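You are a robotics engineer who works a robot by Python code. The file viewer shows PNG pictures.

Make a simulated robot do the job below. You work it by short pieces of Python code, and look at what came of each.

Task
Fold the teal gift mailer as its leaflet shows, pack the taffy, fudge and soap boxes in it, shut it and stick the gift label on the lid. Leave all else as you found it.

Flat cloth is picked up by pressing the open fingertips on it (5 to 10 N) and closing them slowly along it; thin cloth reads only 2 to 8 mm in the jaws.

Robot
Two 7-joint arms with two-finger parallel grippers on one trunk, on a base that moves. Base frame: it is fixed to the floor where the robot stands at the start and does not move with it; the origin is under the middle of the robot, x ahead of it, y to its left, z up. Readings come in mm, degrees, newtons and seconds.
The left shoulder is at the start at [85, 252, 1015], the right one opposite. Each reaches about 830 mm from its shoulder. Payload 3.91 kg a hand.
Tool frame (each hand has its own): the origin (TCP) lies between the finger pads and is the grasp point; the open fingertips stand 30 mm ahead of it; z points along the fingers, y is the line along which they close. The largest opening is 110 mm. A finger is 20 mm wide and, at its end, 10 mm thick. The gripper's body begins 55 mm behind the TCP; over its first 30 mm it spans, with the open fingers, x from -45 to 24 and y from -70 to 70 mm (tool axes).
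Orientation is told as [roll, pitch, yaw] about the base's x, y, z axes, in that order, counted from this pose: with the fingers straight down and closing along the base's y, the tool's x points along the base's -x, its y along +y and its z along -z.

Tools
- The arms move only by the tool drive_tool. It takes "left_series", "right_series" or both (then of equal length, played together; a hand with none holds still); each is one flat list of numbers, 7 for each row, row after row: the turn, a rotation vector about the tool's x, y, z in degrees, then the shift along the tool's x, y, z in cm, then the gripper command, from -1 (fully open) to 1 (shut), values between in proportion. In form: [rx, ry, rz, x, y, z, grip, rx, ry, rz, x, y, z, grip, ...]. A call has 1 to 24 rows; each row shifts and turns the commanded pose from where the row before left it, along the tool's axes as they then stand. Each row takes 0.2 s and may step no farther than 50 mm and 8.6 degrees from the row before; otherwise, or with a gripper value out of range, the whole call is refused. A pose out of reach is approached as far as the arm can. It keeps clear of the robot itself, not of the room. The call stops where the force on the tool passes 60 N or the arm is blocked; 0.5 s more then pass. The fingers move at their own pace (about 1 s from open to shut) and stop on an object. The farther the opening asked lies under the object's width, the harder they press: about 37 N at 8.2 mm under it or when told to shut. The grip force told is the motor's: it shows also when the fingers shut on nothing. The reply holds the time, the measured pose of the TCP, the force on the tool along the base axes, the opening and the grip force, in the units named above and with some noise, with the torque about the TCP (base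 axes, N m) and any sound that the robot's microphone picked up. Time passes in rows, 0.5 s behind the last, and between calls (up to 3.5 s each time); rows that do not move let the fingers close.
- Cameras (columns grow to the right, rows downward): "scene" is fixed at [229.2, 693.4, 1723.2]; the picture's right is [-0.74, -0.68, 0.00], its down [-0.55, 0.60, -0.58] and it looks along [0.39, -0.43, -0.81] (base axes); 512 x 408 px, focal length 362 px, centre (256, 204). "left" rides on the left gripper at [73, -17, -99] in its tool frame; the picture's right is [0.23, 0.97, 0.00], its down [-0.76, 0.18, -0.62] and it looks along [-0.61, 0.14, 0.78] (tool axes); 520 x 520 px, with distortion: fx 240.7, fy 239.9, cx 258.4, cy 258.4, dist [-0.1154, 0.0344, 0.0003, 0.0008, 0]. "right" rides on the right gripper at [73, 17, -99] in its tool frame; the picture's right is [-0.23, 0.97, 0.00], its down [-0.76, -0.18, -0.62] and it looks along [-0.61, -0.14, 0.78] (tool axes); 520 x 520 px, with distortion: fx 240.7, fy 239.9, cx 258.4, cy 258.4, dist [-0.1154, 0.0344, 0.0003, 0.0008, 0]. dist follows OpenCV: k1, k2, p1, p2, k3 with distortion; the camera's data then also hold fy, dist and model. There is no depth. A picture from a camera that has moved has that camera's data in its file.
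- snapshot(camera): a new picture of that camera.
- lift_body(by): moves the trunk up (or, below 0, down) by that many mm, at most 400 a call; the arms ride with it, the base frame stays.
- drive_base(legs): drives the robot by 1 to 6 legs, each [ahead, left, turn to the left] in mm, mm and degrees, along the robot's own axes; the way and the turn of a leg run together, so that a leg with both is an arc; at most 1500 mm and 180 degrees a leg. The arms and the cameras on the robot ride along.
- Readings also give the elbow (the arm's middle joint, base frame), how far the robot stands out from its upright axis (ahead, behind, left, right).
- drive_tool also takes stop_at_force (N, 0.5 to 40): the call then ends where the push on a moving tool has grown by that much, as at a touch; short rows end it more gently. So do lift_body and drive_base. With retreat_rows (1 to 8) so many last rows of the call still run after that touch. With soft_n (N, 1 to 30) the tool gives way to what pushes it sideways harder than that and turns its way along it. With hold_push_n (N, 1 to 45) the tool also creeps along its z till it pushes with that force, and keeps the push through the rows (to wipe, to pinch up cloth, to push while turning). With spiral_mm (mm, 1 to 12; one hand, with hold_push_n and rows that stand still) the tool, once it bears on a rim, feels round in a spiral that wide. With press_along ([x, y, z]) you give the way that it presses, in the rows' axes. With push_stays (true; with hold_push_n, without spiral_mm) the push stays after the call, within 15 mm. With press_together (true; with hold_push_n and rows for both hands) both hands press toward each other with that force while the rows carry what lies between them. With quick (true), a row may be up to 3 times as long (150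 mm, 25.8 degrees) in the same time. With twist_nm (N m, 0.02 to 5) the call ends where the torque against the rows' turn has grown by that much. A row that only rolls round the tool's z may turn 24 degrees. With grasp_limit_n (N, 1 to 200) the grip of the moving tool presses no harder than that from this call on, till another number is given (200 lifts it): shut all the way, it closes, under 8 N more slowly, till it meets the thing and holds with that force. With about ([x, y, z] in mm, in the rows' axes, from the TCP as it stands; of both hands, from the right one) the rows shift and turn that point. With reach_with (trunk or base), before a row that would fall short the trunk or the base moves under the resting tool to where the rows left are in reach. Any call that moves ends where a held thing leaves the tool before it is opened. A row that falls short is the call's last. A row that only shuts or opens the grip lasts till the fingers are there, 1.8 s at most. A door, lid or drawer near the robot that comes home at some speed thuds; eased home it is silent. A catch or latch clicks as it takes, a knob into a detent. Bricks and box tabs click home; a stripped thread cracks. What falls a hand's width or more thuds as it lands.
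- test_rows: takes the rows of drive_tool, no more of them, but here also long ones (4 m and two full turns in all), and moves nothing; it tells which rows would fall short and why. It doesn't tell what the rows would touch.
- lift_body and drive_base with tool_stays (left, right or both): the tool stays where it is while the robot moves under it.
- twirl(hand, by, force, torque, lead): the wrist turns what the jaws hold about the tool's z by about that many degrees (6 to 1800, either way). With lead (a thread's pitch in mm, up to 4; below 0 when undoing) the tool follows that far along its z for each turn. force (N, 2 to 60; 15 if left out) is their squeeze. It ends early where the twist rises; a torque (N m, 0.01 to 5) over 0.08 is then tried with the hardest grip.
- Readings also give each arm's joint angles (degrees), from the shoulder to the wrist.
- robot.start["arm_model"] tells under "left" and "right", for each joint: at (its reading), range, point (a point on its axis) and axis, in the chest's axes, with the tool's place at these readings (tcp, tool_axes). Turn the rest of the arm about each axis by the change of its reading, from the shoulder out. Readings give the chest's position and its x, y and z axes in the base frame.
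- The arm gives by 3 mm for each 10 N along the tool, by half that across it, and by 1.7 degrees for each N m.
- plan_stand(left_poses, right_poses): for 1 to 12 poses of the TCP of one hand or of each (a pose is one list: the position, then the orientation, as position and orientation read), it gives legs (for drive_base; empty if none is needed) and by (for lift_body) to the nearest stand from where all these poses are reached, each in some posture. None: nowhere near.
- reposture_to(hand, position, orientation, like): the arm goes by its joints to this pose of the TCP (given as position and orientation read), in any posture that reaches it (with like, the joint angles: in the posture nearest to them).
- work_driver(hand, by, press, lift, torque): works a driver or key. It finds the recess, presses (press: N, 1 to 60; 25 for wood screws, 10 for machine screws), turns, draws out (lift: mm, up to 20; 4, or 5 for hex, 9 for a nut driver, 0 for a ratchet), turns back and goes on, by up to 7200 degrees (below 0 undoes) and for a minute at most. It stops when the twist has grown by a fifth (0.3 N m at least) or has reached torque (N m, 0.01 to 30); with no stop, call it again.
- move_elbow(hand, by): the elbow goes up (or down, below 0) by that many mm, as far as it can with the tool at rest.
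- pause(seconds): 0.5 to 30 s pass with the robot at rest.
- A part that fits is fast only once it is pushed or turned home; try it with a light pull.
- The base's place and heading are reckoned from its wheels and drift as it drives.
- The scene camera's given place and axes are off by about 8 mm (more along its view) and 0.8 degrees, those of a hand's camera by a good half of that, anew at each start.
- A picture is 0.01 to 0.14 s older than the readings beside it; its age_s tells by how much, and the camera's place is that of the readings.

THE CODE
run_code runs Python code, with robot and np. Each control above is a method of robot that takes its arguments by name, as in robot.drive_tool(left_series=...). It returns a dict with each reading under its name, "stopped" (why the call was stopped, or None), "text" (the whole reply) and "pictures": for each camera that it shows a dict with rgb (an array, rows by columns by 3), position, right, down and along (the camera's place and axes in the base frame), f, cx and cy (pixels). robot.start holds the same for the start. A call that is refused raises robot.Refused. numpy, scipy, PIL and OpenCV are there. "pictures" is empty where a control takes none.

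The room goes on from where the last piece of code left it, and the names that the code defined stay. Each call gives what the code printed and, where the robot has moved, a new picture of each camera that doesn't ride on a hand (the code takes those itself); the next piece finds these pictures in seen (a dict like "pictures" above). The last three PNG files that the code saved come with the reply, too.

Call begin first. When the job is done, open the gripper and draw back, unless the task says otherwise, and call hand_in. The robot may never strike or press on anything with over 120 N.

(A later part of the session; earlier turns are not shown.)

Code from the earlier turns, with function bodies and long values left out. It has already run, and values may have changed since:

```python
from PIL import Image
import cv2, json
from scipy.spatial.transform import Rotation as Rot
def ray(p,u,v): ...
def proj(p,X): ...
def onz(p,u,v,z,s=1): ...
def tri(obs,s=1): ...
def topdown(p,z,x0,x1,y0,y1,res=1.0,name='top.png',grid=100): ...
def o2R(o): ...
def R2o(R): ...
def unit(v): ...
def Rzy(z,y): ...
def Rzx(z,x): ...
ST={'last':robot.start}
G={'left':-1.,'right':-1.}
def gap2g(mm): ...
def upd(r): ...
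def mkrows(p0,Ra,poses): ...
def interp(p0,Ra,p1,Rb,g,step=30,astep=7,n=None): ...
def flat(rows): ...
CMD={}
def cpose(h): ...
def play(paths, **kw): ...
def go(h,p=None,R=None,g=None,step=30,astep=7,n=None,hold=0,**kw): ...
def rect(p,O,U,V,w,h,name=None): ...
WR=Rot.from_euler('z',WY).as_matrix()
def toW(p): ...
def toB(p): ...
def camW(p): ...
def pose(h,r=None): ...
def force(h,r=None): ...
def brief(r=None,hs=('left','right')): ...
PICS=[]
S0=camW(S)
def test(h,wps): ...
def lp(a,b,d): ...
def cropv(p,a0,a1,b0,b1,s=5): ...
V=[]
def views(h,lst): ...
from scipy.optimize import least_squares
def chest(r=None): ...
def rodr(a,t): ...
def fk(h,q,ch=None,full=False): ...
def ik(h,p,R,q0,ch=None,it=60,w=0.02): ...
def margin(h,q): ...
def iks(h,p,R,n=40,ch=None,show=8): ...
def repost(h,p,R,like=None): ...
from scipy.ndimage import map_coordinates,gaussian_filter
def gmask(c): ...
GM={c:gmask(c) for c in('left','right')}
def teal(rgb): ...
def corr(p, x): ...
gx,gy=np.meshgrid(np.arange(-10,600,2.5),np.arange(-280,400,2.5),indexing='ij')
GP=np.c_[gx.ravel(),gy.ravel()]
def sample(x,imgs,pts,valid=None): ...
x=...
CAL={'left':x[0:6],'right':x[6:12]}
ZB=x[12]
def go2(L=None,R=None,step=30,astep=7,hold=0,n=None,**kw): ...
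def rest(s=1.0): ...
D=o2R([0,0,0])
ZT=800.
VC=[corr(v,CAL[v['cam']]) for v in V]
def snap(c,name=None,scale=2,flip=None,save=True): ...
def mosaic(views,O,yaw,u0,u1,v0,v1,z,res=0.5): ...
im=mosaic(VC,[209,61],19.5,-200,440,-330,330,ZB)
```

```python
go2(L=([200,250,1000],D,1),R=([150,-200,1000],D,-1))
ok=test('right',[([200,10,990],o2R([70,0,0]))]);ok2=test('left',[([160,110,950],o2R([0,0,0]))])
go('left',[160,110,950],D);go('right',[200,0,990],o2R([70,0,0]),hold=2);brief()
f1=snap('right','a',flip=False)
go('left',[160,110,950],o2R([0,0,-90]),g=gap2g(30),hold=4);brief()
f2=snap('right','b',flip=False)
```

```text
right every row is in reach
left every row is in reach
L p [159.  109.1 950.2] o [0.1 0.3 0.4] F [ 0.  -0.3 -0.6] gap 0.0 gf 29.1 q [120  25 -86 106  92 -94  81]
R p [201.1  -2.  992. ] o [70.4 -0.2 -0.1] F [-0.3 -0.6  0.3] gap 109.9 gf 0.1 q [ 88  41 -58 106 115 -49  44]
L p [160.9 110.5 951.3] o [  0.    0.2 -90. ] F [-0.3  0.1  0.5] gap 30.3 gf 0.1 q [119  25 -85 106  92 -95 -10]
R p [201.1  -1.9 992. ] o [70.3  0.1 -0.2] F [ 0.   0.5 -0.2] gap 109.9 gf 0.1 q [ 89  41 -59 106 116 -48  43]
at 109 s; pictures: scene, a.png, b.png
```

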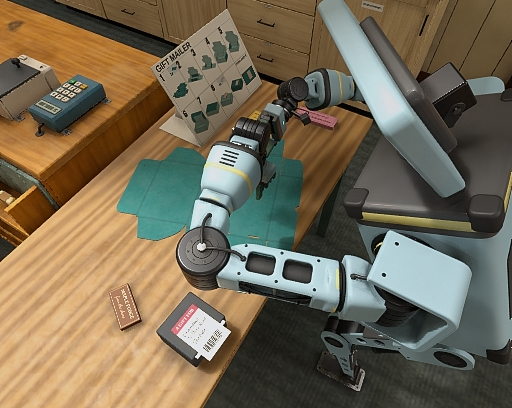

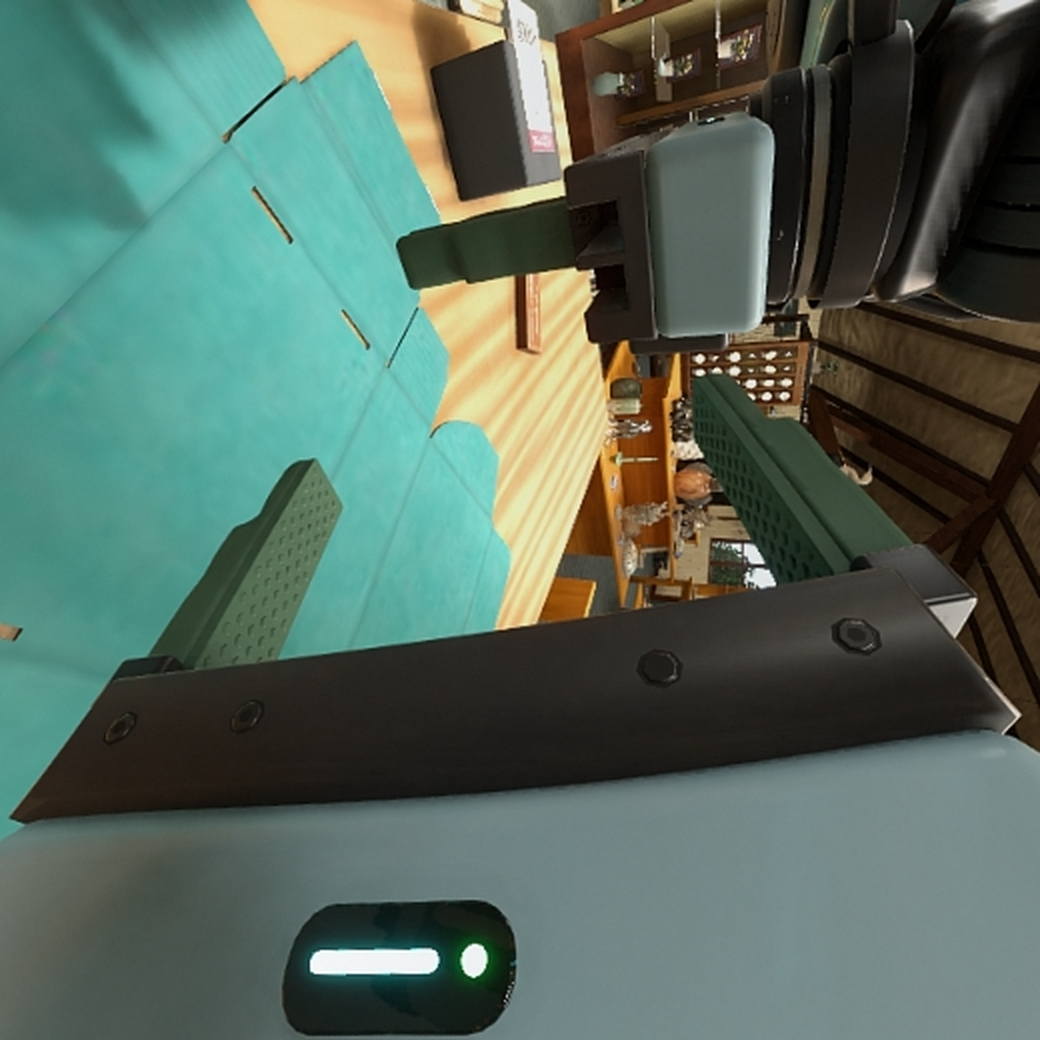

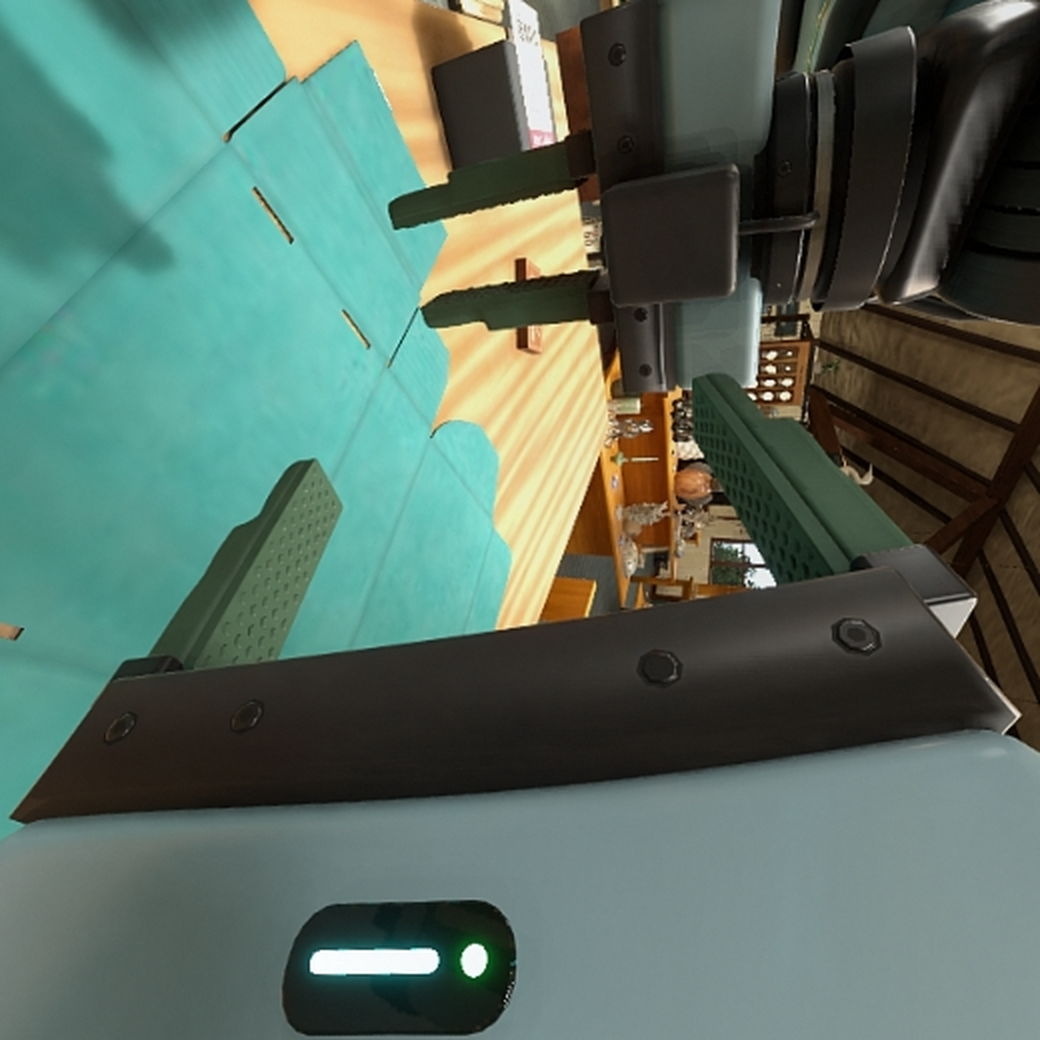

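```python
def gridim(im,a0,a1,b0,b1,st=10,lab=20):
    im=im.copy();h,w=im.shape[:2]
    for a in range(int(np.ceil(a0/st))*st,int(a1),st):
        c=int((a-a0)/(a1-a0)*w)
        if a%lab==0: cv2.putText(im,str(a),(c-10,12),0,0.4,(255,255,255),1)
        for b in range(int(np.ceil(b0/st))*st,int(b1),st): cv2.circle(im,(c,int((b-b0)/(b1-b0)*h)),1,(255,60,60),-1)
    for b in range(int(np.ceil(b0/lab))*lab,int(b1),lab): cv2.putText(im,str(b),(2,int((b-b0)/(b1-b0)*h)+4),0,0.4,(255,255,255),1)
    return im
def bright(im,g=0.55): return (255*(im/255.)**g).astype(np.uint8)
p_,R_=f1['poses']['left']
a=rect(f1,p_+R_@np.array([-60,-10,-200]),R_[:,0]*160,R_[:,2]*240,640,960)
p_,R_=f2['poses']['left']
b=rect(f2,p_+R_@np.array([10,-80,-200]),R_[:,1]*160,R_[:,2]*240,640,960)
Image.fromarray(np.hstack([gridim(bright(a),-60,100,-200,40),gridim(bright(b),-80,80,-200,40)])).save('a.png')
```

```text
at 109 s; pictures: a.png
```

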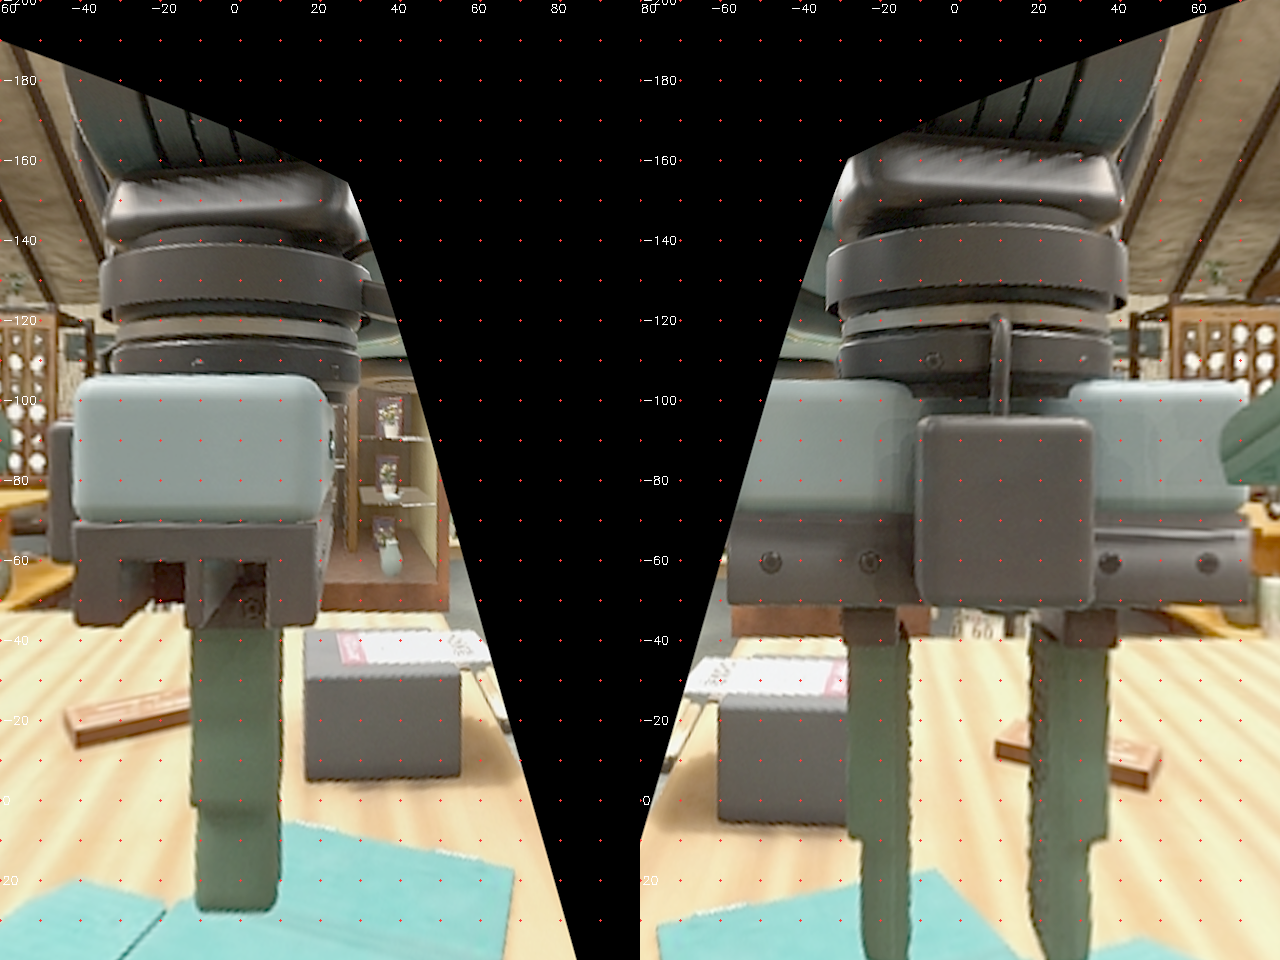

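```python
go2(L=([180,420,1050],D,1),R=([150,-300,1050],D,1))
# hinged model; panel coords are flat-blank (u,v); each hinge: parent, point, axis (positive = valley fold)
def mir(pl): return [(u,-v) for u,v in pl]
PAN={}
PAN['floor']=(None,None,None,[(-82,-128.5),(-82,128.5),(82,128.5),(82,-128.5)])
PAN['F']=('floor',(-82,0),(0,1),[(-82,-126),(-82,126),(-160.5,126),(-160.5,-126)])
PAN['B']=('floor',(82,0),(0,-1),[(82,-126),(82,126),(160.5,126),(160.5,-126)])
PAN['lid']=('B',(160.5,0),(0,-1),[(160.5,-117),(160.5,117),(321,117),(321,-117)])
PAN['tuck']=('lid',(321,0),(0,-1),[(321,-112),(321,112),(378,111),(390,106),(395,94),(395,-94),(390,-106),(378,-111)])
for s,n in((1,'L'),(-1,'R')):
    f=(lambda pl:pl) if s==1 else mir
    PAN['eF'+n]=('F',(0,s*126),(s,0),f([(-84.5,126),(-84.5,202.5),(-142,202.5),(-154.5,178),(-158.5,126)]))
    PAN['eB'+n]=('B',(0,s*126),(s,0),f([(84.5,126),(84.5,202.5),(142,202.5),(154.5,178),(158.5,126)]))
    PAN['S'+n]=('floor',(0,s*128.5),(s,0),f([(-82.5,128.5),(-82.5,207),(82.5,207),(82.5,128.5)]))
    PAN['P'+n]=('S'+n,(0,s*207),(s,0),f([(-78,207),(-78,215),(78,215),(78,207)]))
    PAN['I'+n]=('P'+n,(0,s*215),(s,0),f([(-78,215),(-75.5,291),(75.5,291),(78,215)]))
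    PAN['w'+n]=('lid',(0,s*117),(s,0),f([(163,117),(168,137),(183,157),(205,174),(230,187),(289,187),(314,117)]))
BOX={'x':208.9,'y':65.2,'yaw':19.85,'z':801.,'a':{}}
def panT(name,B=None):
    B=B or BOX;par,pt,ax,_=PAN[name]
    if par is None: return Rot.from_euler('xyz',[B.get('roll',0),B.get('pitch',0),B['yaw']],degrees=True).as_matrix(),np.array([B['x'],B['y'],B['z']])
    R,t=panT(par,B);p=np.array([*pt,0.]);Ri=rodr(np.array([*ax,0.]),np.radians(B['a'].get(name,0)))
    return R@Ri,t+R@(p-Ri@p)
def pp(name,u,v,w=0,B=None):
    R,t=panT(name,B);return t+R@np.array([u,v,w])
def poly(name,B=None): return np.array([pp(name,u,v,0,B) for u,v in PAN[name][3]])
def overlay(p,B=None,name='ov',scale=2,crop=None,draw=True):
    im=np.array(Image.fromarray(p['rgb']).resize((int(p['rgb'].shape[1]*scale),int(p['rgb'].shape[0]*scale)),Image.LANCZOS))
    if draw:
      for n in PAN:
        pl=poly(n,B)
        for i in range(len(pl)):
            seg=pl[i]+np.linspace(0,1,14)[:,None]*(pl[(i+1)%len(pl)]-pl[i])
            d=seg-p['position'];ok=d@p['along']/np.linalg.norm(d,axis=1)>0.5
            uv=(proj(p,seg)+.5)*scale-.5
            for j in range(13):
                if ok[j] and ok[j+1]: cv2.line(im,tuple(np.int32(uv[j]*16).tolist()),tuple(np.int32(uv[j+1]*16).tolist()),(255,40,40),1,cv2.LINE_AA,4)
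    if p.get('flip'): im=im[::-1,::-1]
    if crop: im=im[crop[1]:crop[3],crop[0]:crop[2]]
    if name: Image.fromarray(im).save(name+'.png')
    return im
# scene calibration against mosaic
sc=snap('scene',save=False)
imgs=[gaussian_filter(teal(v['rgb']),2) for v in V]
o,val=sample(np.r_[CAL['left'],CAL['right'],ZB],imgs,GP);cnt=val.sum(0);mean=(o*val).sum(0)/np.maximum(cnt,1)
sel=(cnt>=2)&(mean>0.1)&(mean<0.9)&(GP[:,0]>15)&(GP[:,1]<365)
ts=gaussian_filter(teal(S0['rgb']),0.8)
X=np.c_[GP[sel],np.full(sel.sum(),ZB)];u_=proj(S0,X);k=~((u_[:,0]>280)&(u_[:,1]>205));X=X[k];mm=mean[sel][k]
def res(x): return np.r_[map_coordinates(ts,proj(corr(S0,x),X).T[::-1],order=1)-mm,x[:3]*0.3,x[3:]*0.03]
s=least_squares(res,np.zeros(6),loss='soft_l1',f_scale=0.2,jac=lambda x:np.array([(res(x+d)-res(x-d))/(2*d.sum()) for d in np.diag([.05]*3+[.5]*3)]).T);print(s.x,np.std(s.fun))
CAL['scene']=s.x;S0c=corr(S0,s.x);S0c['cam']='scene'
overlay(S0c,scale=3,crop=(250,300,1050,1000))
Image.fromarray(mosaic([S0c],[0,0],0,-60,720,-520,700,800,res=0.9)).save('a.png')
```

```text
[ 0.1 -0.1 -0.2  1.1 -1.4 10.4] 0.0847067725042804
at 113 s; pictures: scene, ov.png, a.png
```

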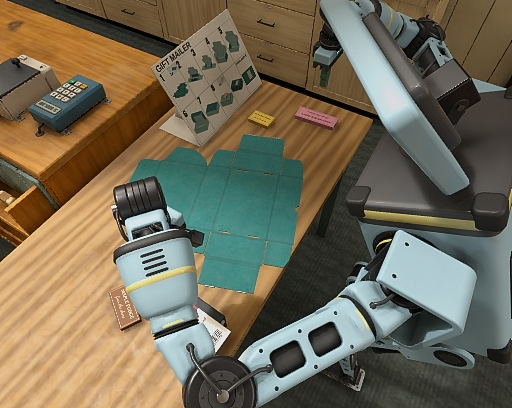

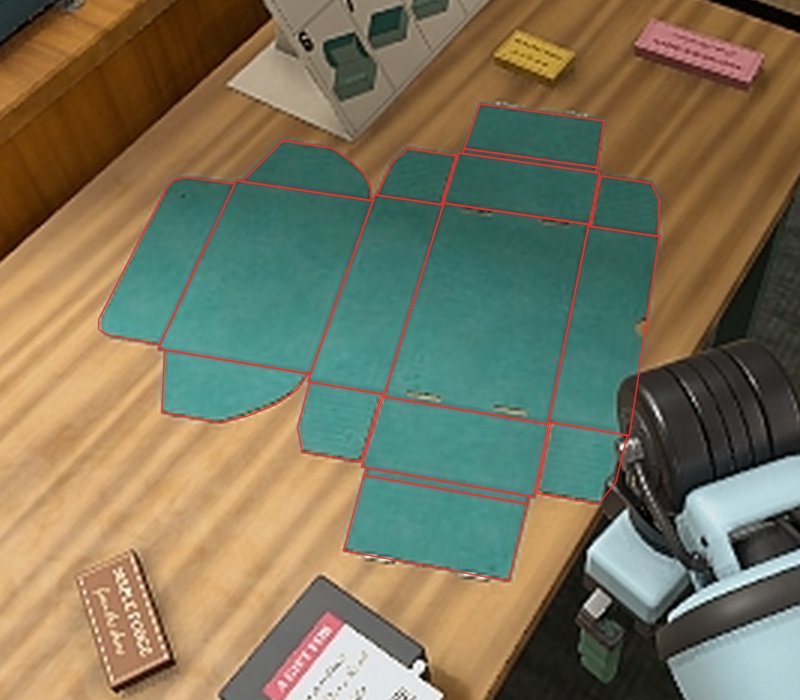

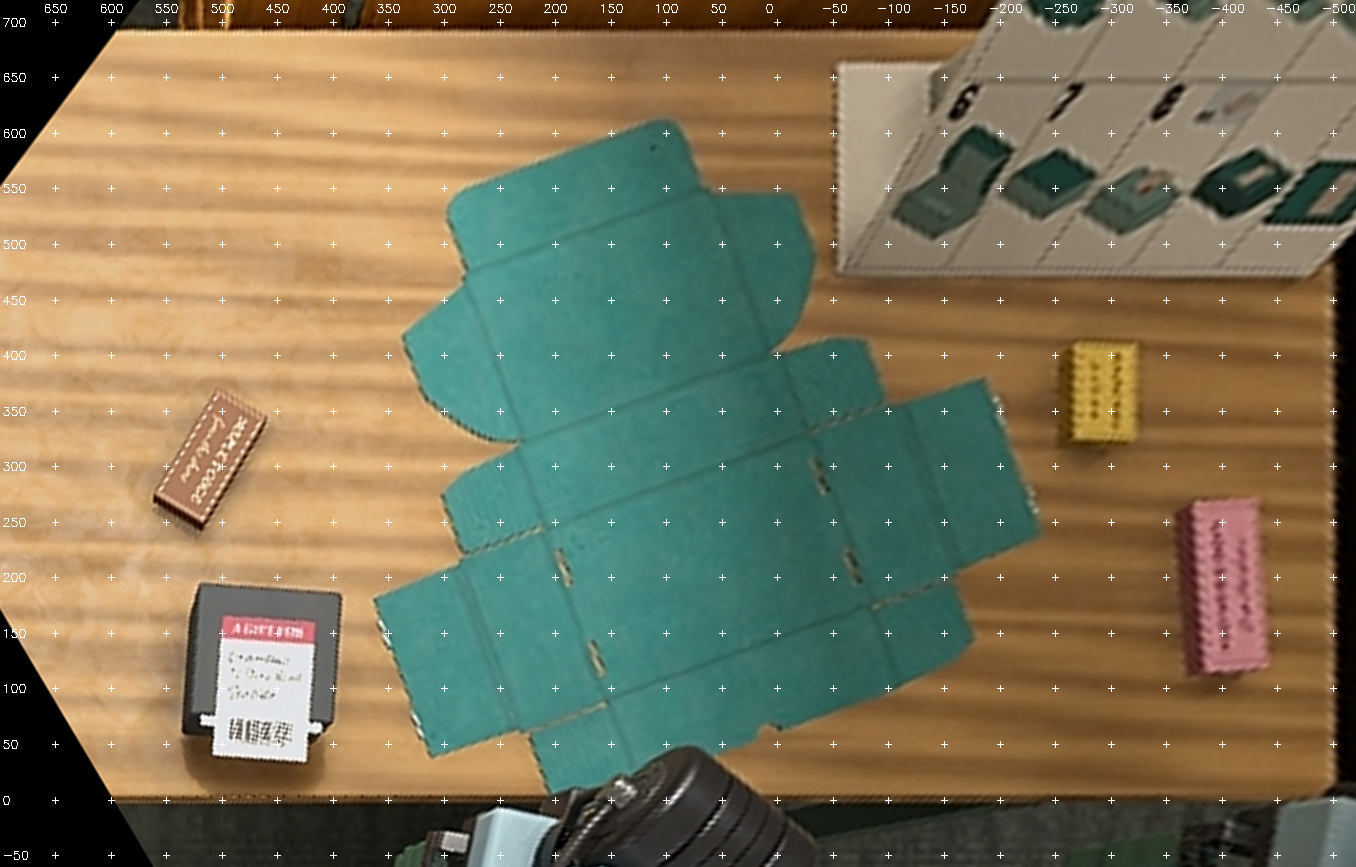

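```python
def sync(*hs,n=3):
    hs=hs or('left','right');rs=[]
    for i in range(n): rs.append(rest(0.5))
    for h in hs:
        ps=[pose(h,r) for r in rs]
        CMD[h]=(np.mean([p for p,_ in ps],0),Rot.from_matrix([R for _,R in ps]).mean().as_matrix())
def play(paths,**kw):
    n=max(len(v) for v in paths.values())
    paths={h:list(v)+[v[-1]]*(n-len(v)) for h,v in paths.items()}
    for i in range(0,n,24):
        a={h+'_series':flat(mkrows(*CMD[h],v[i:i+24])) for h,v in paths.items()}
        r=upd(robot.drive_tool(**a,**kw))
        for h,v in paths.items():
            e=v[min(i+23,n-1)];G[h]=e[2];CMD[h]=(e[0],e[1])
        if r['stopped'] or 'short' in r['text']:
            print('!!',r['stopped'],[l for l in r['text'].split('\n') if 'short' in l]);ST['stop']=r;sync(*paths,n=2);return r
        for k in r:
            if k not in KEYS and 'joints allow' not in k: print('  >>',k,r[k])
    if any(k in kw for k in('hold_push_n','soft_n')) and not kw.get('push_stays'): sync(*paths,n=1)
    return r
KEYS=set(ST['last'].keys())|{'pictures','text','stopped'}
def tgt(h,v):
    p0,Ra=CMD[h];v=list(v)+[None]*(3-len(v))
    return [p0 if v[0] is None else np.array(v[0],float),Ra if v[1] is None else v[1],G[h] if v[2] is None else v[2]]
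def go2(L=None,R=None,step=30,astep=7,hold=0,n=None,**kw):
    t={h:tgt(h,v) for h,v in(('left',L),('right',R)) if v is not None}
    n=n or max(len(interp(*CMD[h],*v,step,astep)) for h,v in t.items());paths={}
    for h,v in t.items():
        pa=interp(*CMD[h],*v,n=n);paths[h]=pa+[pa[-1]]*hold
    return play(paths,**kw)
def go(h,p=None,R=None,g=None,**kw):
    return go2(**{h[0].upper():(p,R,g)},**kw)
def rel(h,d,**kw): return go(h,CMD[h][0]+np.array(d,float),**kw)
def chain(h,wps,step=30,astep=7):
    p0,Ra=CMD[h];g=G[h];out=[]
    for w in wps:
        w=list(w)+[None]*(3-len(w));p=p0 if w[0] is None else np.array(w[0],float);R=Ra if w[1] is None else w[1];g=g if w[2] is None else w[2]
        out+=interp(p0,Ra,p,R,g,step,astep);p0,Ra=p,R
    return out
def test(h,wps,quiet=False):
    rows=mkrows(*CMD[h],[(np.array(w[0],float),w[1],G[h]) for w in wps])
    r=robot.test_rows(**{h+'_series':flat(rows)});ok='every row' in r['text']
    if not(ok and quiet): print(h,r['text'])
    return ok
sync()
Ry=o2R([0,0,20])
test('left',[([209,65,900],Ry),([209,65,832],Ry),([149,70,832],Ry),([97,70,832],D)])
go('left',[209,65,900],Ry,-1);go('left',[209,65,838],step=20,hold=1)
sync();brief()
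r=go('left',[209,65,828],Ry,step=1.5,stop_at_force=3);brief(hs=['left'])
r=go('left',hold=4,hold_push_n=8);brief(hs=['left'])
r=rel('left',[-60,5,0],step=6,hold_push_n=8);brief(r,hs=['left'])
pl=snap('left',save=False);B=dict(BOX,x=BOX['x']-60,y=BOX['y']+5);overlay(pl,B);
```

```text
left every row is in reach
L p [209.4  63.3 837.7] o [-0.2 -0.2 19.9] F [ 0.1 -0.6 -0.4] gap 110.1 gf 0.1 q [110  15 -91  88  81 -86  93]
R p [ 152.2 -297.6 1053.1] o [ 0.1 -0.2  0. ] F [-0.1  0.2 -0.7] gap 0.1 gf 26.5 q [ 122   64  -69  111  100 -111   50]
!! stopped in row 7 (left hand): the force on the tool changed by as much as was asked; the commanded pose now lies on the row's line, as far along as the tool got []
L p [209.1  67.2 834.1] o [ 0.  -0.1 20.1] F [ 0.3 -0.3 -0.1] gap 110.1 gf 0.1 q [109  15 -91  88  80 -86  93]
  >> left_mean force [-0.65, 0.6, 7.62]
  >> right_mean force [0.06, -0.18, -0.14]
L p [209.   67.1 833.9] o [ 0.  -0.2 20.1] F [-0.9  0.2  8. ] gap 110.1 gf 0.0 q [109  15 -91  88  80 -86  93]
L p [149.3  71.1 833.1] o [-0.1 -0.3 19.9] F [2.5 1.6 8.5] gap 109.8 gf 0.0 q [108  19 -92 103  78 -87 104]
at 128 s; pictures: scene, ov.png
```

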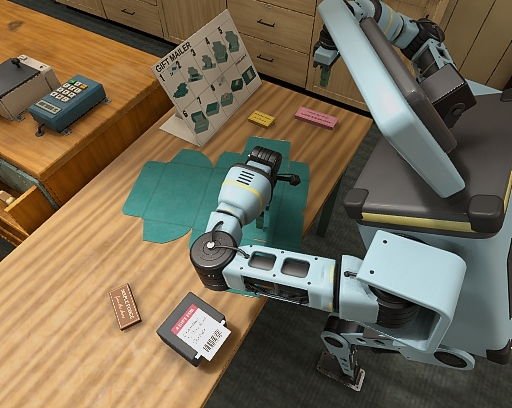

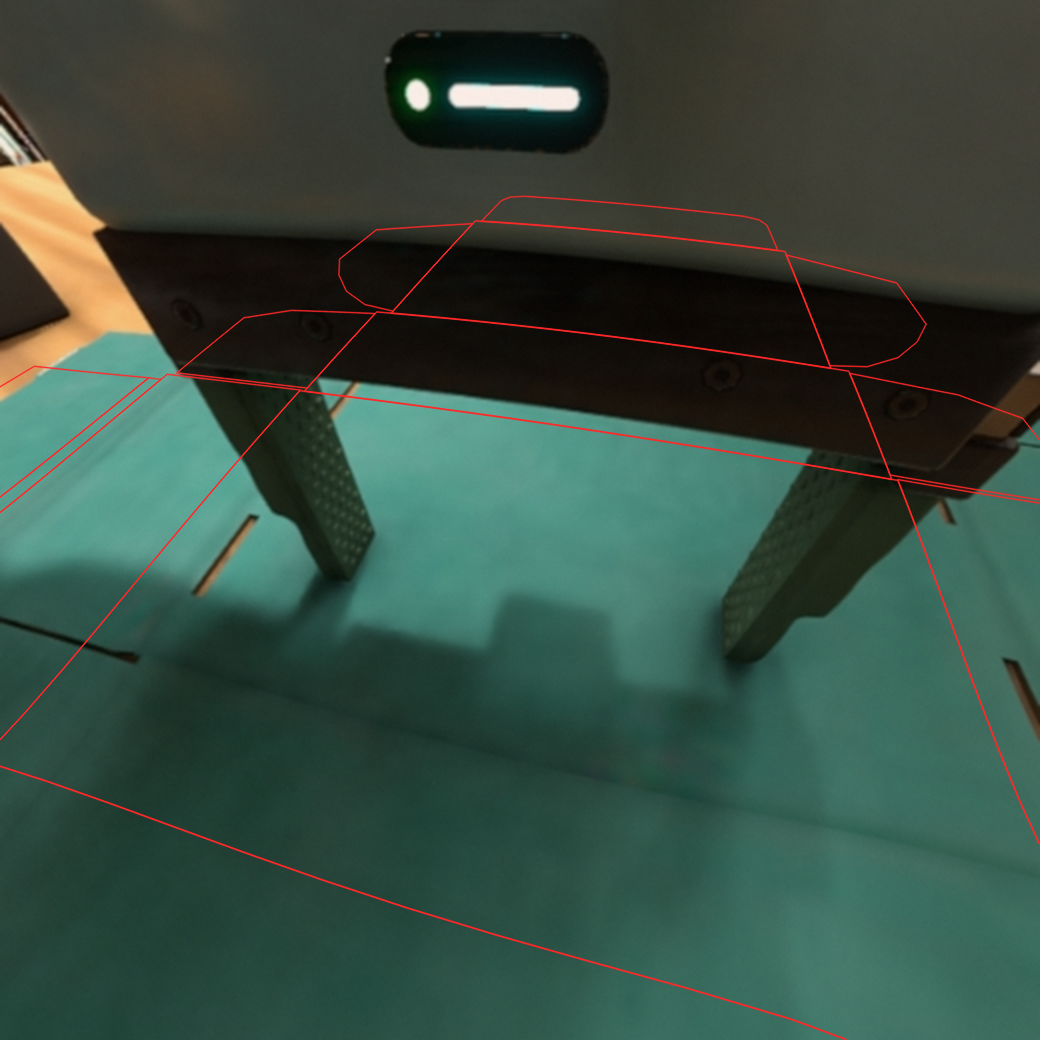

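```python
def raw(p,u,v):
    s=p.get('scale',2);h,w=p['rgb'].shape[:2]
    u=(u+.5)/s-.5;v=(v+.5)/s-.5
    return (w-1-u,h-1-v) if p.get('flip') else (u,v)
def pz(p,u,v,z):
    o,d=ray(p,*raw(p,u,v));return o+d*(z-o[2])/d[2]
def tri2(obs): return tri([(p,*raw(p,u,v)) for p,u,v in obs])
def cp(B): return dict(B,a=dict(B['a']))
def fit(obs,free,B=None,prior=0.003):
    # obs: (pic, panel, u, v, px, py)
    B=cp(B or BOX)
    def get(B,k): return B['a'].get(k,0) if k in PAN else B.get(k,0)
    x0=np.array([get(B,k) for k in free],float)
    def mk(x):
        C=cp(B)
        for k,v in zip(free,x):
            if k in PAN: C['a'][k]=float(v)
            else: C[k]=float(v)
        return C
    def res(x):
        C=mk(x);return np.r_[np.concatenate([proj(o[0],pp(o[1],o[2],o[3],1 if len(o)<7 else o[6],C))[0]-raw(o[0],o[4],o[5]) for o in obs]),(x-x0)*prior]
    s=least_squares(res,x0);print({k:round(float(v),1) for k,v in zip(free,s.x)},'res',np.round(s.fun[:2*len(obs)],1))
    return mk(s.x)
BOX=fit([(pl,'floor',-27,122,254,517),(pl,'floor',-60,122,197,594),(pl,'floor',-27,-122,1011,660),(pl,'floor',-83.5,127,137,658)],['x','y','yaw'])
overlay(snap('scene',save=False),scale=3,crop=(250,300,1050,1000));
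print(r['text'])
```

```text
{'x': 188.3, 'y': 63.7, 'yaw': 19.7} res [-0.5 -0.  -0.5 -0.3  0.4 -0.2  0.5  0. ]
time_s: 127.5
left_position: [646.7, 210.1, 833.1]
left_orientation: [-0.1, -0.3, 31.9]
left_contact_force: [2.1, 2.1, 8.5]
left_moment: [-0.12, -0.09, -0.07]
left_finger_gap: 109.8
left_grip_force: 0.0
left_joint angles: [107.7, 18.8, -91.6, 102.6, 78.0, -87.3, 103.8]
left_elbow: [521.8, 493.2, 1044.4]
right_position: [725.9, -149.9, 1052.8]
right_orientation: [0.1, -0.2, 12.0]
right_contact_force: [0.0, 0.0, -0.1]
right_moment: [0.0, 0.02, -0.01]
right_finger_gap: 0.1
right_grip_force: 27.2
right_joint angles: [121.8, 63.5, -69.2, 110.9, 99.8, -111.0, 49.8]
right_elbow: [562.0, -387.0, 1126.6]
left joints allow a turn about the tool's z of: [270.0, -70.0]
trunk travel left (down, up): [-373.0, 141.0]
robot x, y, heading: [213.2, 83.8, 12.5]
stands out: [502.0, 300.0, 385.0, 611.0]
chest position: [265.2, 96.6, 1118.0]
chest axes: [[0.8535, 0.1861, -0.4867], [-0.213, 0.977, 0.0], [0.4755, 0.1037, 0.8736]]
at 128 s; pictures: ov.png
```

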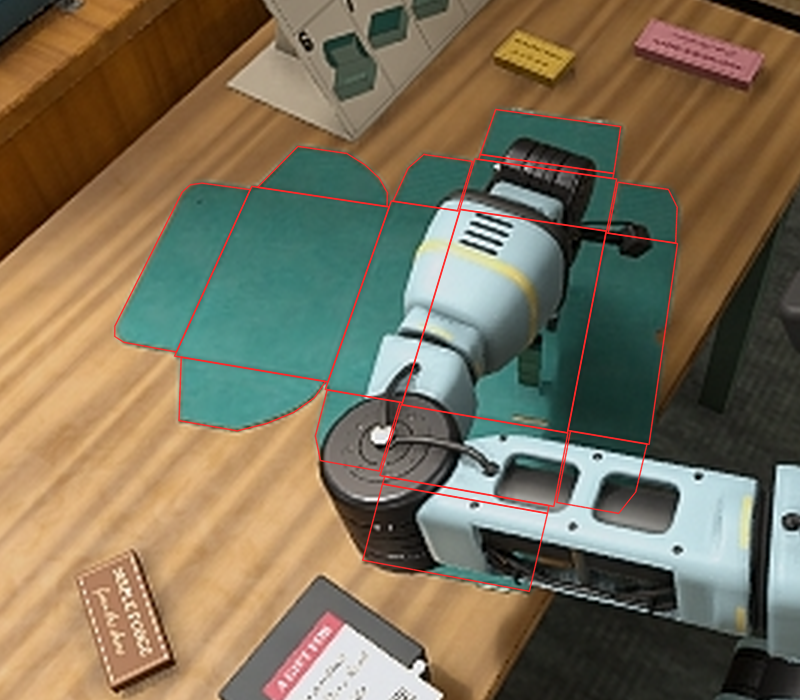

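```python
def handboxes(h,gap):
    s=-1 if h=='left' else 1;g=gap/2
    return {'f+':[([-10,g,5],[10,g+10,30]),([-10.5,g,-55],[10.5,g+13.5,5])],'f-':[([-10,-g-10,5],[10,-g,30]),([-10.5,-g-13.5,-55],[10.5,-g,5])],
      'body':[([-45,-70,-105],[24,70,-55])],'cam':[([62,17*s-27,-140],[110,17*s+27,-85]),([30,-20,-140],[75,20,-120])],'wrist':[([-38,-38,-160],[38,38,-105]),([-50,-50,-240],[50,50,-160])]}
def sdf(Pt,lo,hi):
    lo=np.array(lo,float);hi=np.array(hi,float);q=np.abs(Pt-(lo+hi)/2)-(hi-lo)/2
    return np.linalg.norm(np.maximum(q,0),axis=1)+np.minimum(q.max(1),0)
PS={}
for n,(_,_,_,pl_) in PAN.items():
    a=np.array(pl_,np.float32);us,vs=np.meshgrid(np.arange(a[:,0].min(),a[:,0].max(),4),np.arange(a[:,1].min(),a[:,1].max(),4))
    pts=[(u,v) for u,v in zip(us.ravel(),vs.ravel()) if cv2.pointPolygonTest(a,(float(u),float(v)),False)>0]
    for i in range(len(a)):
        b=a[(i+1)%len(a)];pts+=list(a[i]+np.linspace(0,1,int(np.linalg.norm(b-a[i])/2)+2)[:,None]*(b-a[i]))
    PS[n]=np.c_[np.array(pts),np.zeros(len(pts))]
def g2gap(g): return 55*(1-g)
def boxpts(lo,hi,st=8):
    ax=[np.linspace(l,h_,max(2,int((h_-l)/st)+1)) for l,h_ in zip(lo,hi)];return np.stack(np.meshgrid(*ax),-1).reshape(-1,3)
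OBS={'disp':([55,392,800],[195,530,880]),'taffy':([108,-440,800],[268,-358,830]),'soap':([318,-322,800],[412,-252,825]),'leaflet':([470,-490,800],[665,-55,1070]),'fudge':([240,460,800],[370,562,820])}
def clear(h,p,R,g,B=None,th=12,other=None,out=True):
    res_={};hb=handboxes(h,g2gap(g));p=np.array(p,float)
    for n in PAN:
        Rp,t=panT(n,B);Pt=(PS[n]@Rp.T+t-p)@R
        for part,bs in hb.items():
            d=min(sdf(Pt,*b).min() for b in bs)-1.5
            if d<th: res_[part+'/'+n]=round(float(d),1)
    for part,bs in hb.items():
        W=np.vstack([boxpts(*b) for b in bs])@R.T+p
        d=sdf(W,[-2,-505,765],[695,1100,800]).min()
        if d<th: res_[part+'/table']=round(float(d),1)
        for n,b in OBS.items():
            d=sdf(W,*b).min()
            if d<th+8: res_[part+'/'+n]=round(float(d),1)
        if other is not None:
            Pt=(W-other[0])@other[1]
            for part2,bs2 in handboxes('left' if h=='right' else 'right',g2gap(other[2])).items():
                d=min(sdf(Pt,*b).min() for b in bs2)
                if d<th+15: res_[part+'/other '+part2]=round(float(d),1)
    if out: print(h[0],res_)
    return res_
def uvw(B=None): return panT('floor',B)[0]
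def Bv(u,v,w,B=None): return uvw(B)@np.array([u,v,w],float)
def Bp(u,v,z,B=None):
    B=B or BOX;return np.array([B['x'],B['y'],ZT])+Rot.from_euler('z',B['yaw'],degrees=True).as_matrix()@np.array([u,v,z],float)
sd=lambda a:np.sin(np.radians(a));cd=lambda a:np.cos(np.radians(a))
BOX['z']=801.5
RLh=Rzx(Bv(0,-sd(25),-cd(25)),Bv(0,1,0));pLh=Bp(35,25,3)-RLh@np.array([10,0,30]);gLh=gap2g(70)
RRe=Rzy(Bv(sd(5),0,-cd(5)),Bv(-1,0,0))
def edgepose(a,intf=0):
    c=Bp(-82-(78.5-intf)*cd(a),-50,1.2+(78.5-intf)*sd(a)-(0 if a<20 else min((a-20)*0.3,12)))
    return c-RRe@np.array([0,55,30])
clear('left',pLh,RLh,gLh)
for a in(0,45,90,120):
    B=cp(BOX);B['a']['F']=a;clear('right',edgepose(a),RRe,-1,B,other=(pLh,RLh,gLh));clear('left',pLh,RLh,gLh,B)
rel('left',[0,0,50])
test('left',[(pLh+[0,0,50],RLh),(pLh,RLh)])
test('right',[(edgepose(0)+[0,-100,100],RRe)])
```

```text
l {'f+/floor': 0.5, 'f-/floor': 0.5, 'f+/B': 1.0, 'f+/table': 3.0, 'f-/table': 3.0}
r {'f-/floor': 7.8, 'f+/F': -1.5, 'f+/table': 0.3, 'f-/table': 10.8, 'body/other body': 18.6}
l {'f+/floor': 0.5, 'f-/floor': 0.5, 'f+/B': 1.0, 'f+/table': 3.0, 'f-/table': 3.0}
r {'f+/F': -0.8}
l {'f+/floor': 0.5, 'f-/floor': 0.5, 'f+/B': 1.0, 'f+/table': 3.0, 'f-/table': 3.0}
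r {'f+/F': -1.5}
l {'f+/floor': 0.5, 'f-/floor': 0.5, 'f+/B': 1.0, 'f+/table': 3.0, 'f-/table': 3.0}
r {'f+/F': -5.0}
l {'f+/floor': 0.5, 'f-/floor': 0.5, 'body/F': 7.6, 'f+/B': 1.0, 'f+/table': 3.0, 'f-/table': 3.0}
left every row is in reach
right every row is in reach
at 129 s; pictures: scene
```

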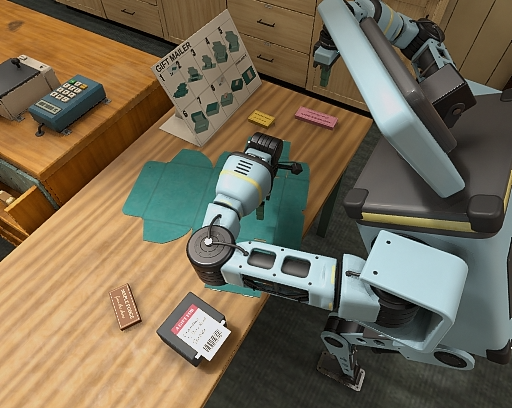

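```python
KEYS|={'left_mean force','right_mean force'}
def mforce(h,s=1.0):
    r=rest(s);return WR.T@np.array(r[h+'_mean force'])
def touch(h,d,f=3,step=1.5):
    ST['stop']=None;r=rel(h,d,step=step,stop_at_force=f);return ST['stop'] is not None
_play=play
def play(paths,**kw):
    n=max(len(v) for v in paths.values())
    paths={h:list(v)+[v[-1]]*(n-len(v)) for h,v in paths.items()}
    for i in range(0,n,24):
        a={h+'_series':flat(mkrows(*CMD[h],v[i:i+24])) for h,v in paths.items()}
        r=upd(robot.drive_tool(**a,**kw))
        for h,v in paths.items():
            e=v[min(i+23,n-1)];G[h]=e[2];CMD[h]=(e[0],e[1])
        for k in r:
            if k not in KEYS and 'joints allow' not in k: print('  >>',k,r[k])
        if r['stopped'] or 'short' in r['text']:
            print('!!',(r['stopped'] or '')[:90]);ST['stop']=r;sync(*paths,n=2);return r
    if any(k in kw for k in('hold_push_n','soft_n')) and not kw.get('push_stays'): sync(*paths,n=1)
    return r
pLh=Bp(30,25,3)-RLh@np.array([10,0,30])
go('left',pLh+[0,0,50],RLh,gLh);go('left',pLh+[0,0,6],hold=2);sync('left');go('left',pLh+[0,0,5],RLh,hold=1)
touch('left',[0,0,-10]);print(pose('left')[0]-pLh)
rel('left',[0,0,-3.5],n=3,hold=2);print(mforce('left'))
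pe=edgepose(0,-8)
play({'right':chain('right',[(pe+[0,-100,100],RRe,-1),(pe+[0,0,30],RRe)])});go('right',pe+[0,0,7],hold=2);sync('right');go('right',pe+[0,0,5],RRe,hold=1)
touch('right',[0,0,-10]);print(pose('right')[0]-pe)
brief();pr=snap('right');overlay(pr,name='right');pl=snap('left')
```

```text
>> stopped in row 6 (left hand) the force on the tool changed by as much as was asked; the commanded pose now lies on the row's line, as far along as the tool got
!! stopped in row 6 (left hand): the force on the tool changed by as much as was asked; the c
[0.2 0.2 0.4]
[-0.8  0.9  5.6]
  >> stopped in row 6 (right hand) the force on the tool changed by as much as was asked; the commanded pose now lies on the row's line, as far along as the tool got
!! stopped in row 6 (right hand): the force on the tool changed by as much as was asked; the 
[ 1.4 -0.4  0.6]
L p [208.  101.2 834.3] o [  0.  -25.1 -70.1] F [ 0.1 -0.3 -0.5] gap 70.2 gf 0.2 q [105  34 -90 104  76 -60   1]
R p [ 97.1 -23.1 836.5] o [ -5.    0.4 109.6] F [0.2 0.2 0.2] gap 109.8 gf 0.0 q [103  27 -89 120  70 -90 -16]
at 151 s; pictures: scene, right.png, left.png
```

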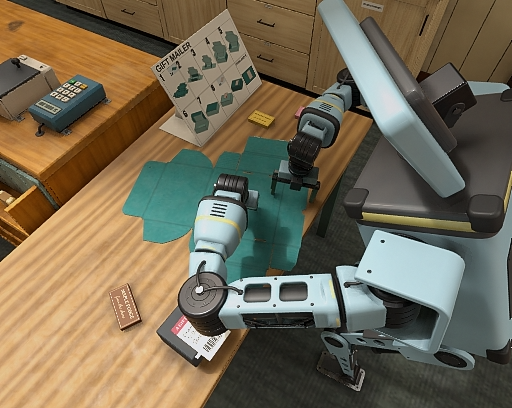

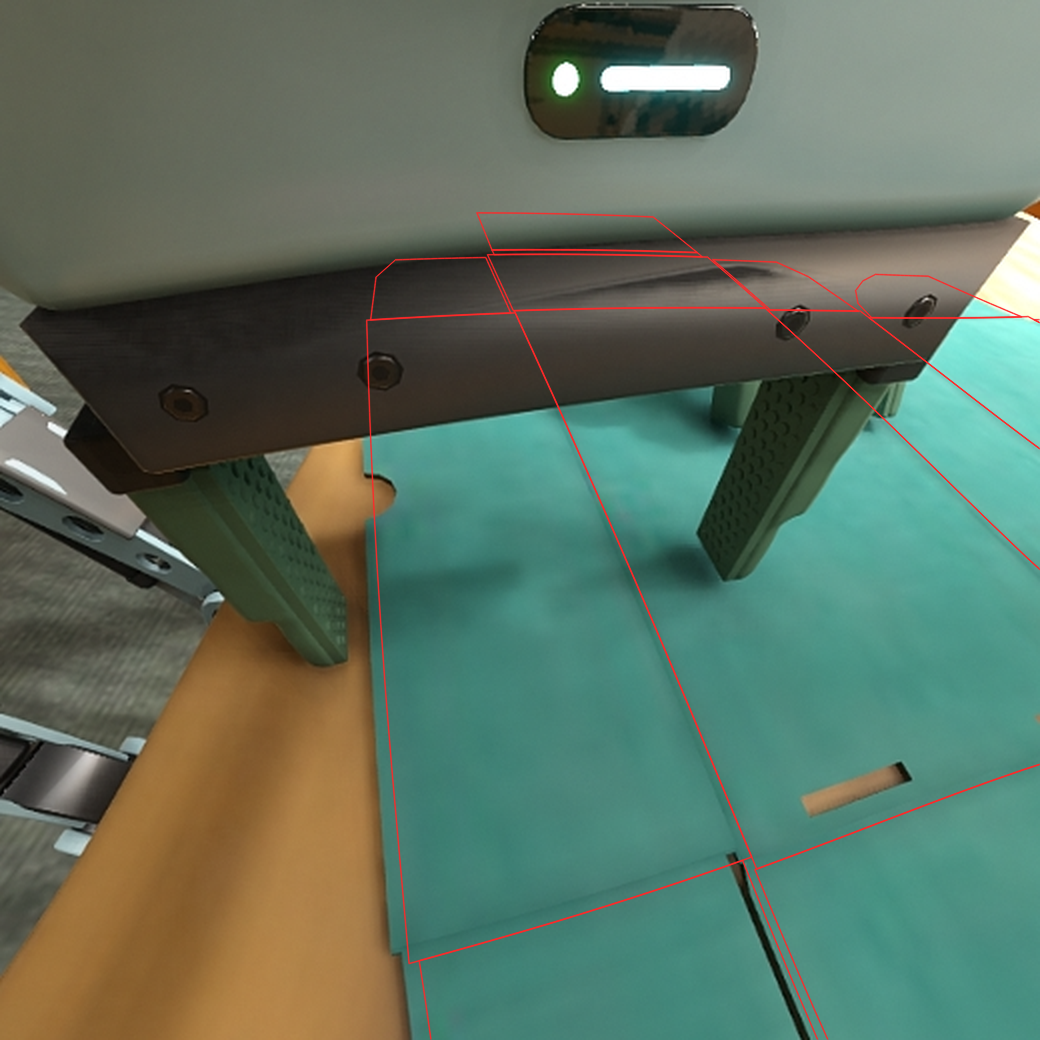

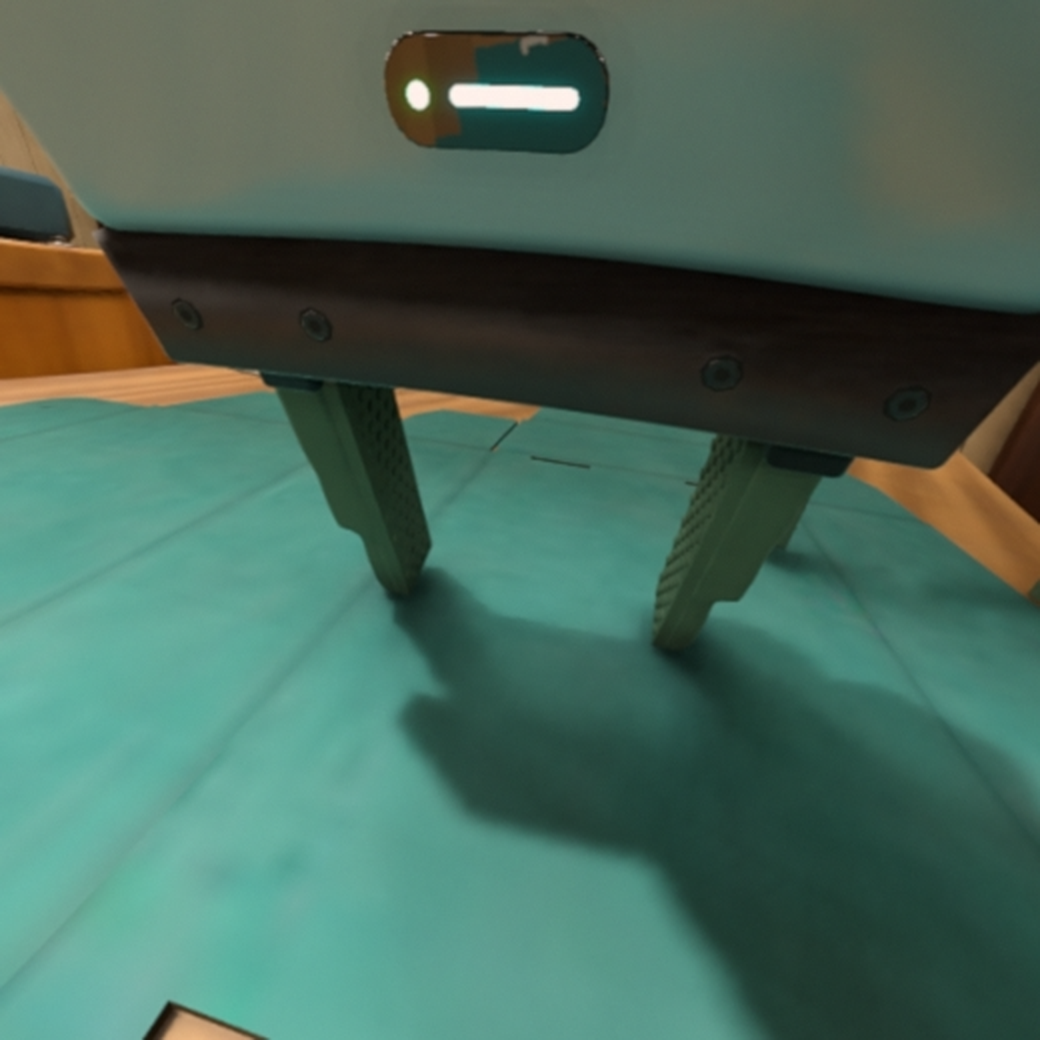

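```python
def play(paths,**kw):
    n=max(len(v) for v in paths.values())
    paths={h:list(v)+[v[-1]]*(n-len(v)) for h,v in paths.items()}
    for i in range(0,n,24):
        a={h+'_series':flat(mkrows(*CMD[h],v[i:i+24])) for h,v in paths.items()}
        r=upd(robot.drive_tool(**a,**kw))
        for h,v in paths.items():
            e=v[min(i+23,n-1)];G[h]=e[2];CMD[h]=(e[0],e[1])
        for k in r:
            if k not in KEYS and 'joints allow' not in k and not k.startswith('stopped'): print('  >>',k,r[k])
        if r['stopped'] or 'short' in r['text']:
            print('!!',(r['stopped'] or '')[:100]);ST['stop']=r;sync(n=2);return r
    if any(k in kw for k in('hold_push_n','soft_n')) and not kw.get('push_stays'): sync(*paths,n=1)
    return r
def FF(s=0.8):
    r=rest(s);U=uvw();o={}
    for h in('left','right'): o[h]=U.T@WR.T@np.array(r[h+'_mean force'])
    return o
def tip(h,off=(0,0,30)):
    p,R=pose(h);return uvw().T@(p+R@np.array(off,float)-Bp(0,0,0))
sync()
rel('left',[0,0,-6],n=4,hold=2);print(FF())
rel('right',[0,0,0.3],hold=1)
for i in range(10):
    rel('right',Bv(1.5 if i<3 else 1,0,0),hold=1);f=FF();print(tip('right',(0,55,30)),f)
    if f['right'][0]<-4.5: break
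pr=snap('right')
```

```text
{'left': array([-0.5,  1.8, 11.3]), 'right': array([ 0.1,  0.1, -0.2])}
[-166.1  -48.5    0.8] {'left': array([-0.8,  1.8, 11.3]), 'right': array([-0.4,  0.2,  0.1])}
[-162.9  -48.1    2.6] {'left': array([-0.3,  1.8, 10.7]), 'right': array([ 0.4, -0.1,  0.4])}
[-162.8  -47.8    1.2] {'left': array([-0.4,  2.1, 10.8]), 'right': array([ 0.1,  0.3, -0.3])}
[-161.9  -47.3   -0.1] {'left': array([-0.7,  1.7, 11.1]), 'right': array([ 0. , -0. ,  0.2])}
[-162.1  -49.6    0.9] {'left': array([-0.3,  1.9, 11. ]), 'right': array([-1.6, -0.3,  0.1])}
[-161.8  -49.8    1.3] {'left': array([ 0.1,  1.5, 10.4]), 'right': array([-3.7, -0.4, -0.7])}
[-160.5  -47.6    0.6] {'left': array([ 0.6,  1.8, 10.4]), 'right': array([-4.9, -1.1,  0.3])}
at 165 s; pictures: scene, right.png
```

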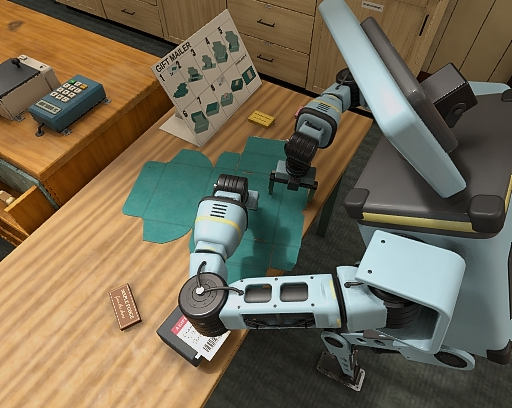

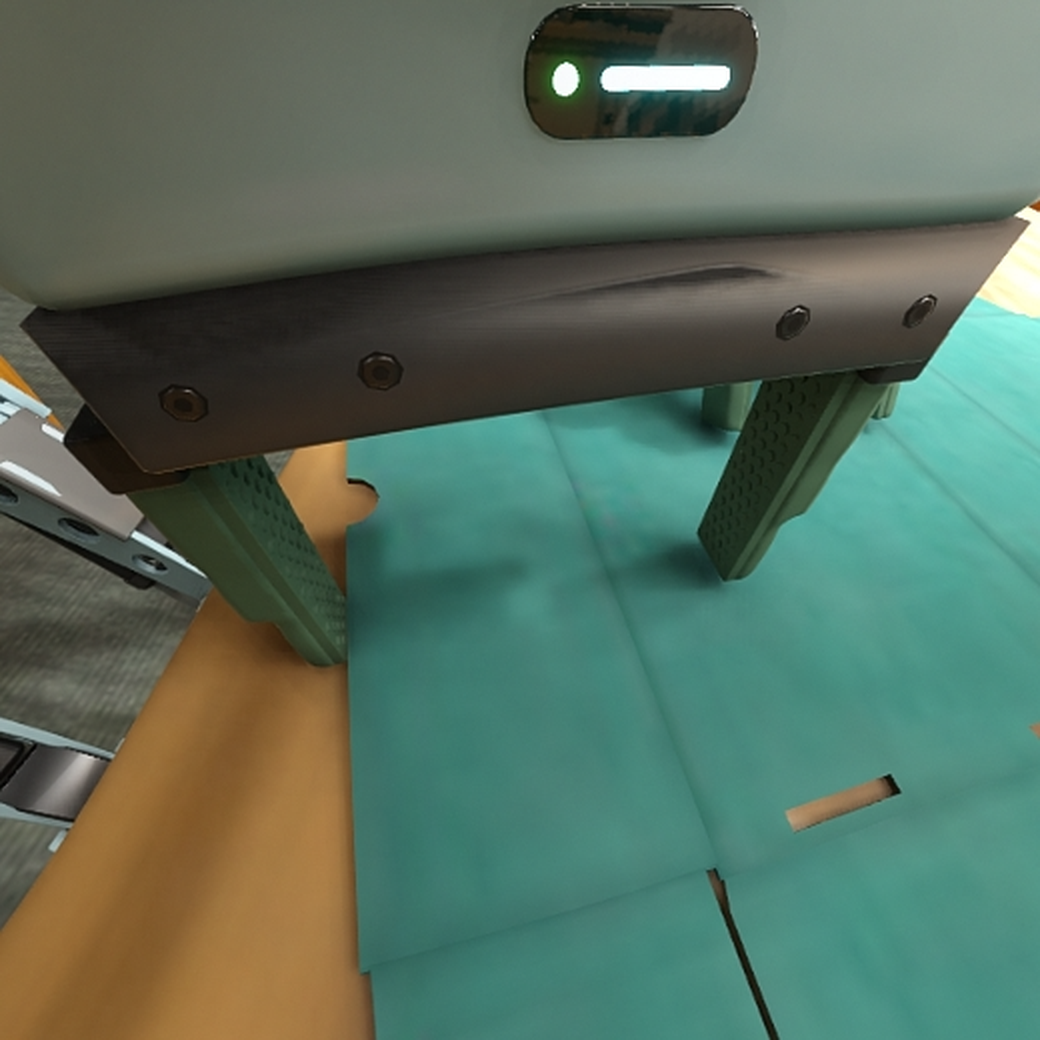

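```python
p_e0=CMD['right'][0].copy()
def arcF(a): 
    rr=78.5-0.03*a
    return p_e0+Bv(78.5-rr*cd(a),0,rr*sd(a))
for a in(3,8,15):
    go('right',arcF(a),n=3,hold=1);print(a,FF())
pr=snap('right')
```

```text
3 {'left': array([ 0.5,  1.7, 10.9]), 'right': array([-0. , -0.1,  0.3])}
8 {'left': array([ 0.3,  1.6, 11.1]), 'right': array([ 0.3, -0.3,  0.2])}
15 {'left': array([ 0.4,  2.1, 11. ]), 'right': array([-0.2, -0.2,  0.2])}
at 170 s; pictures: scene, right.png
```

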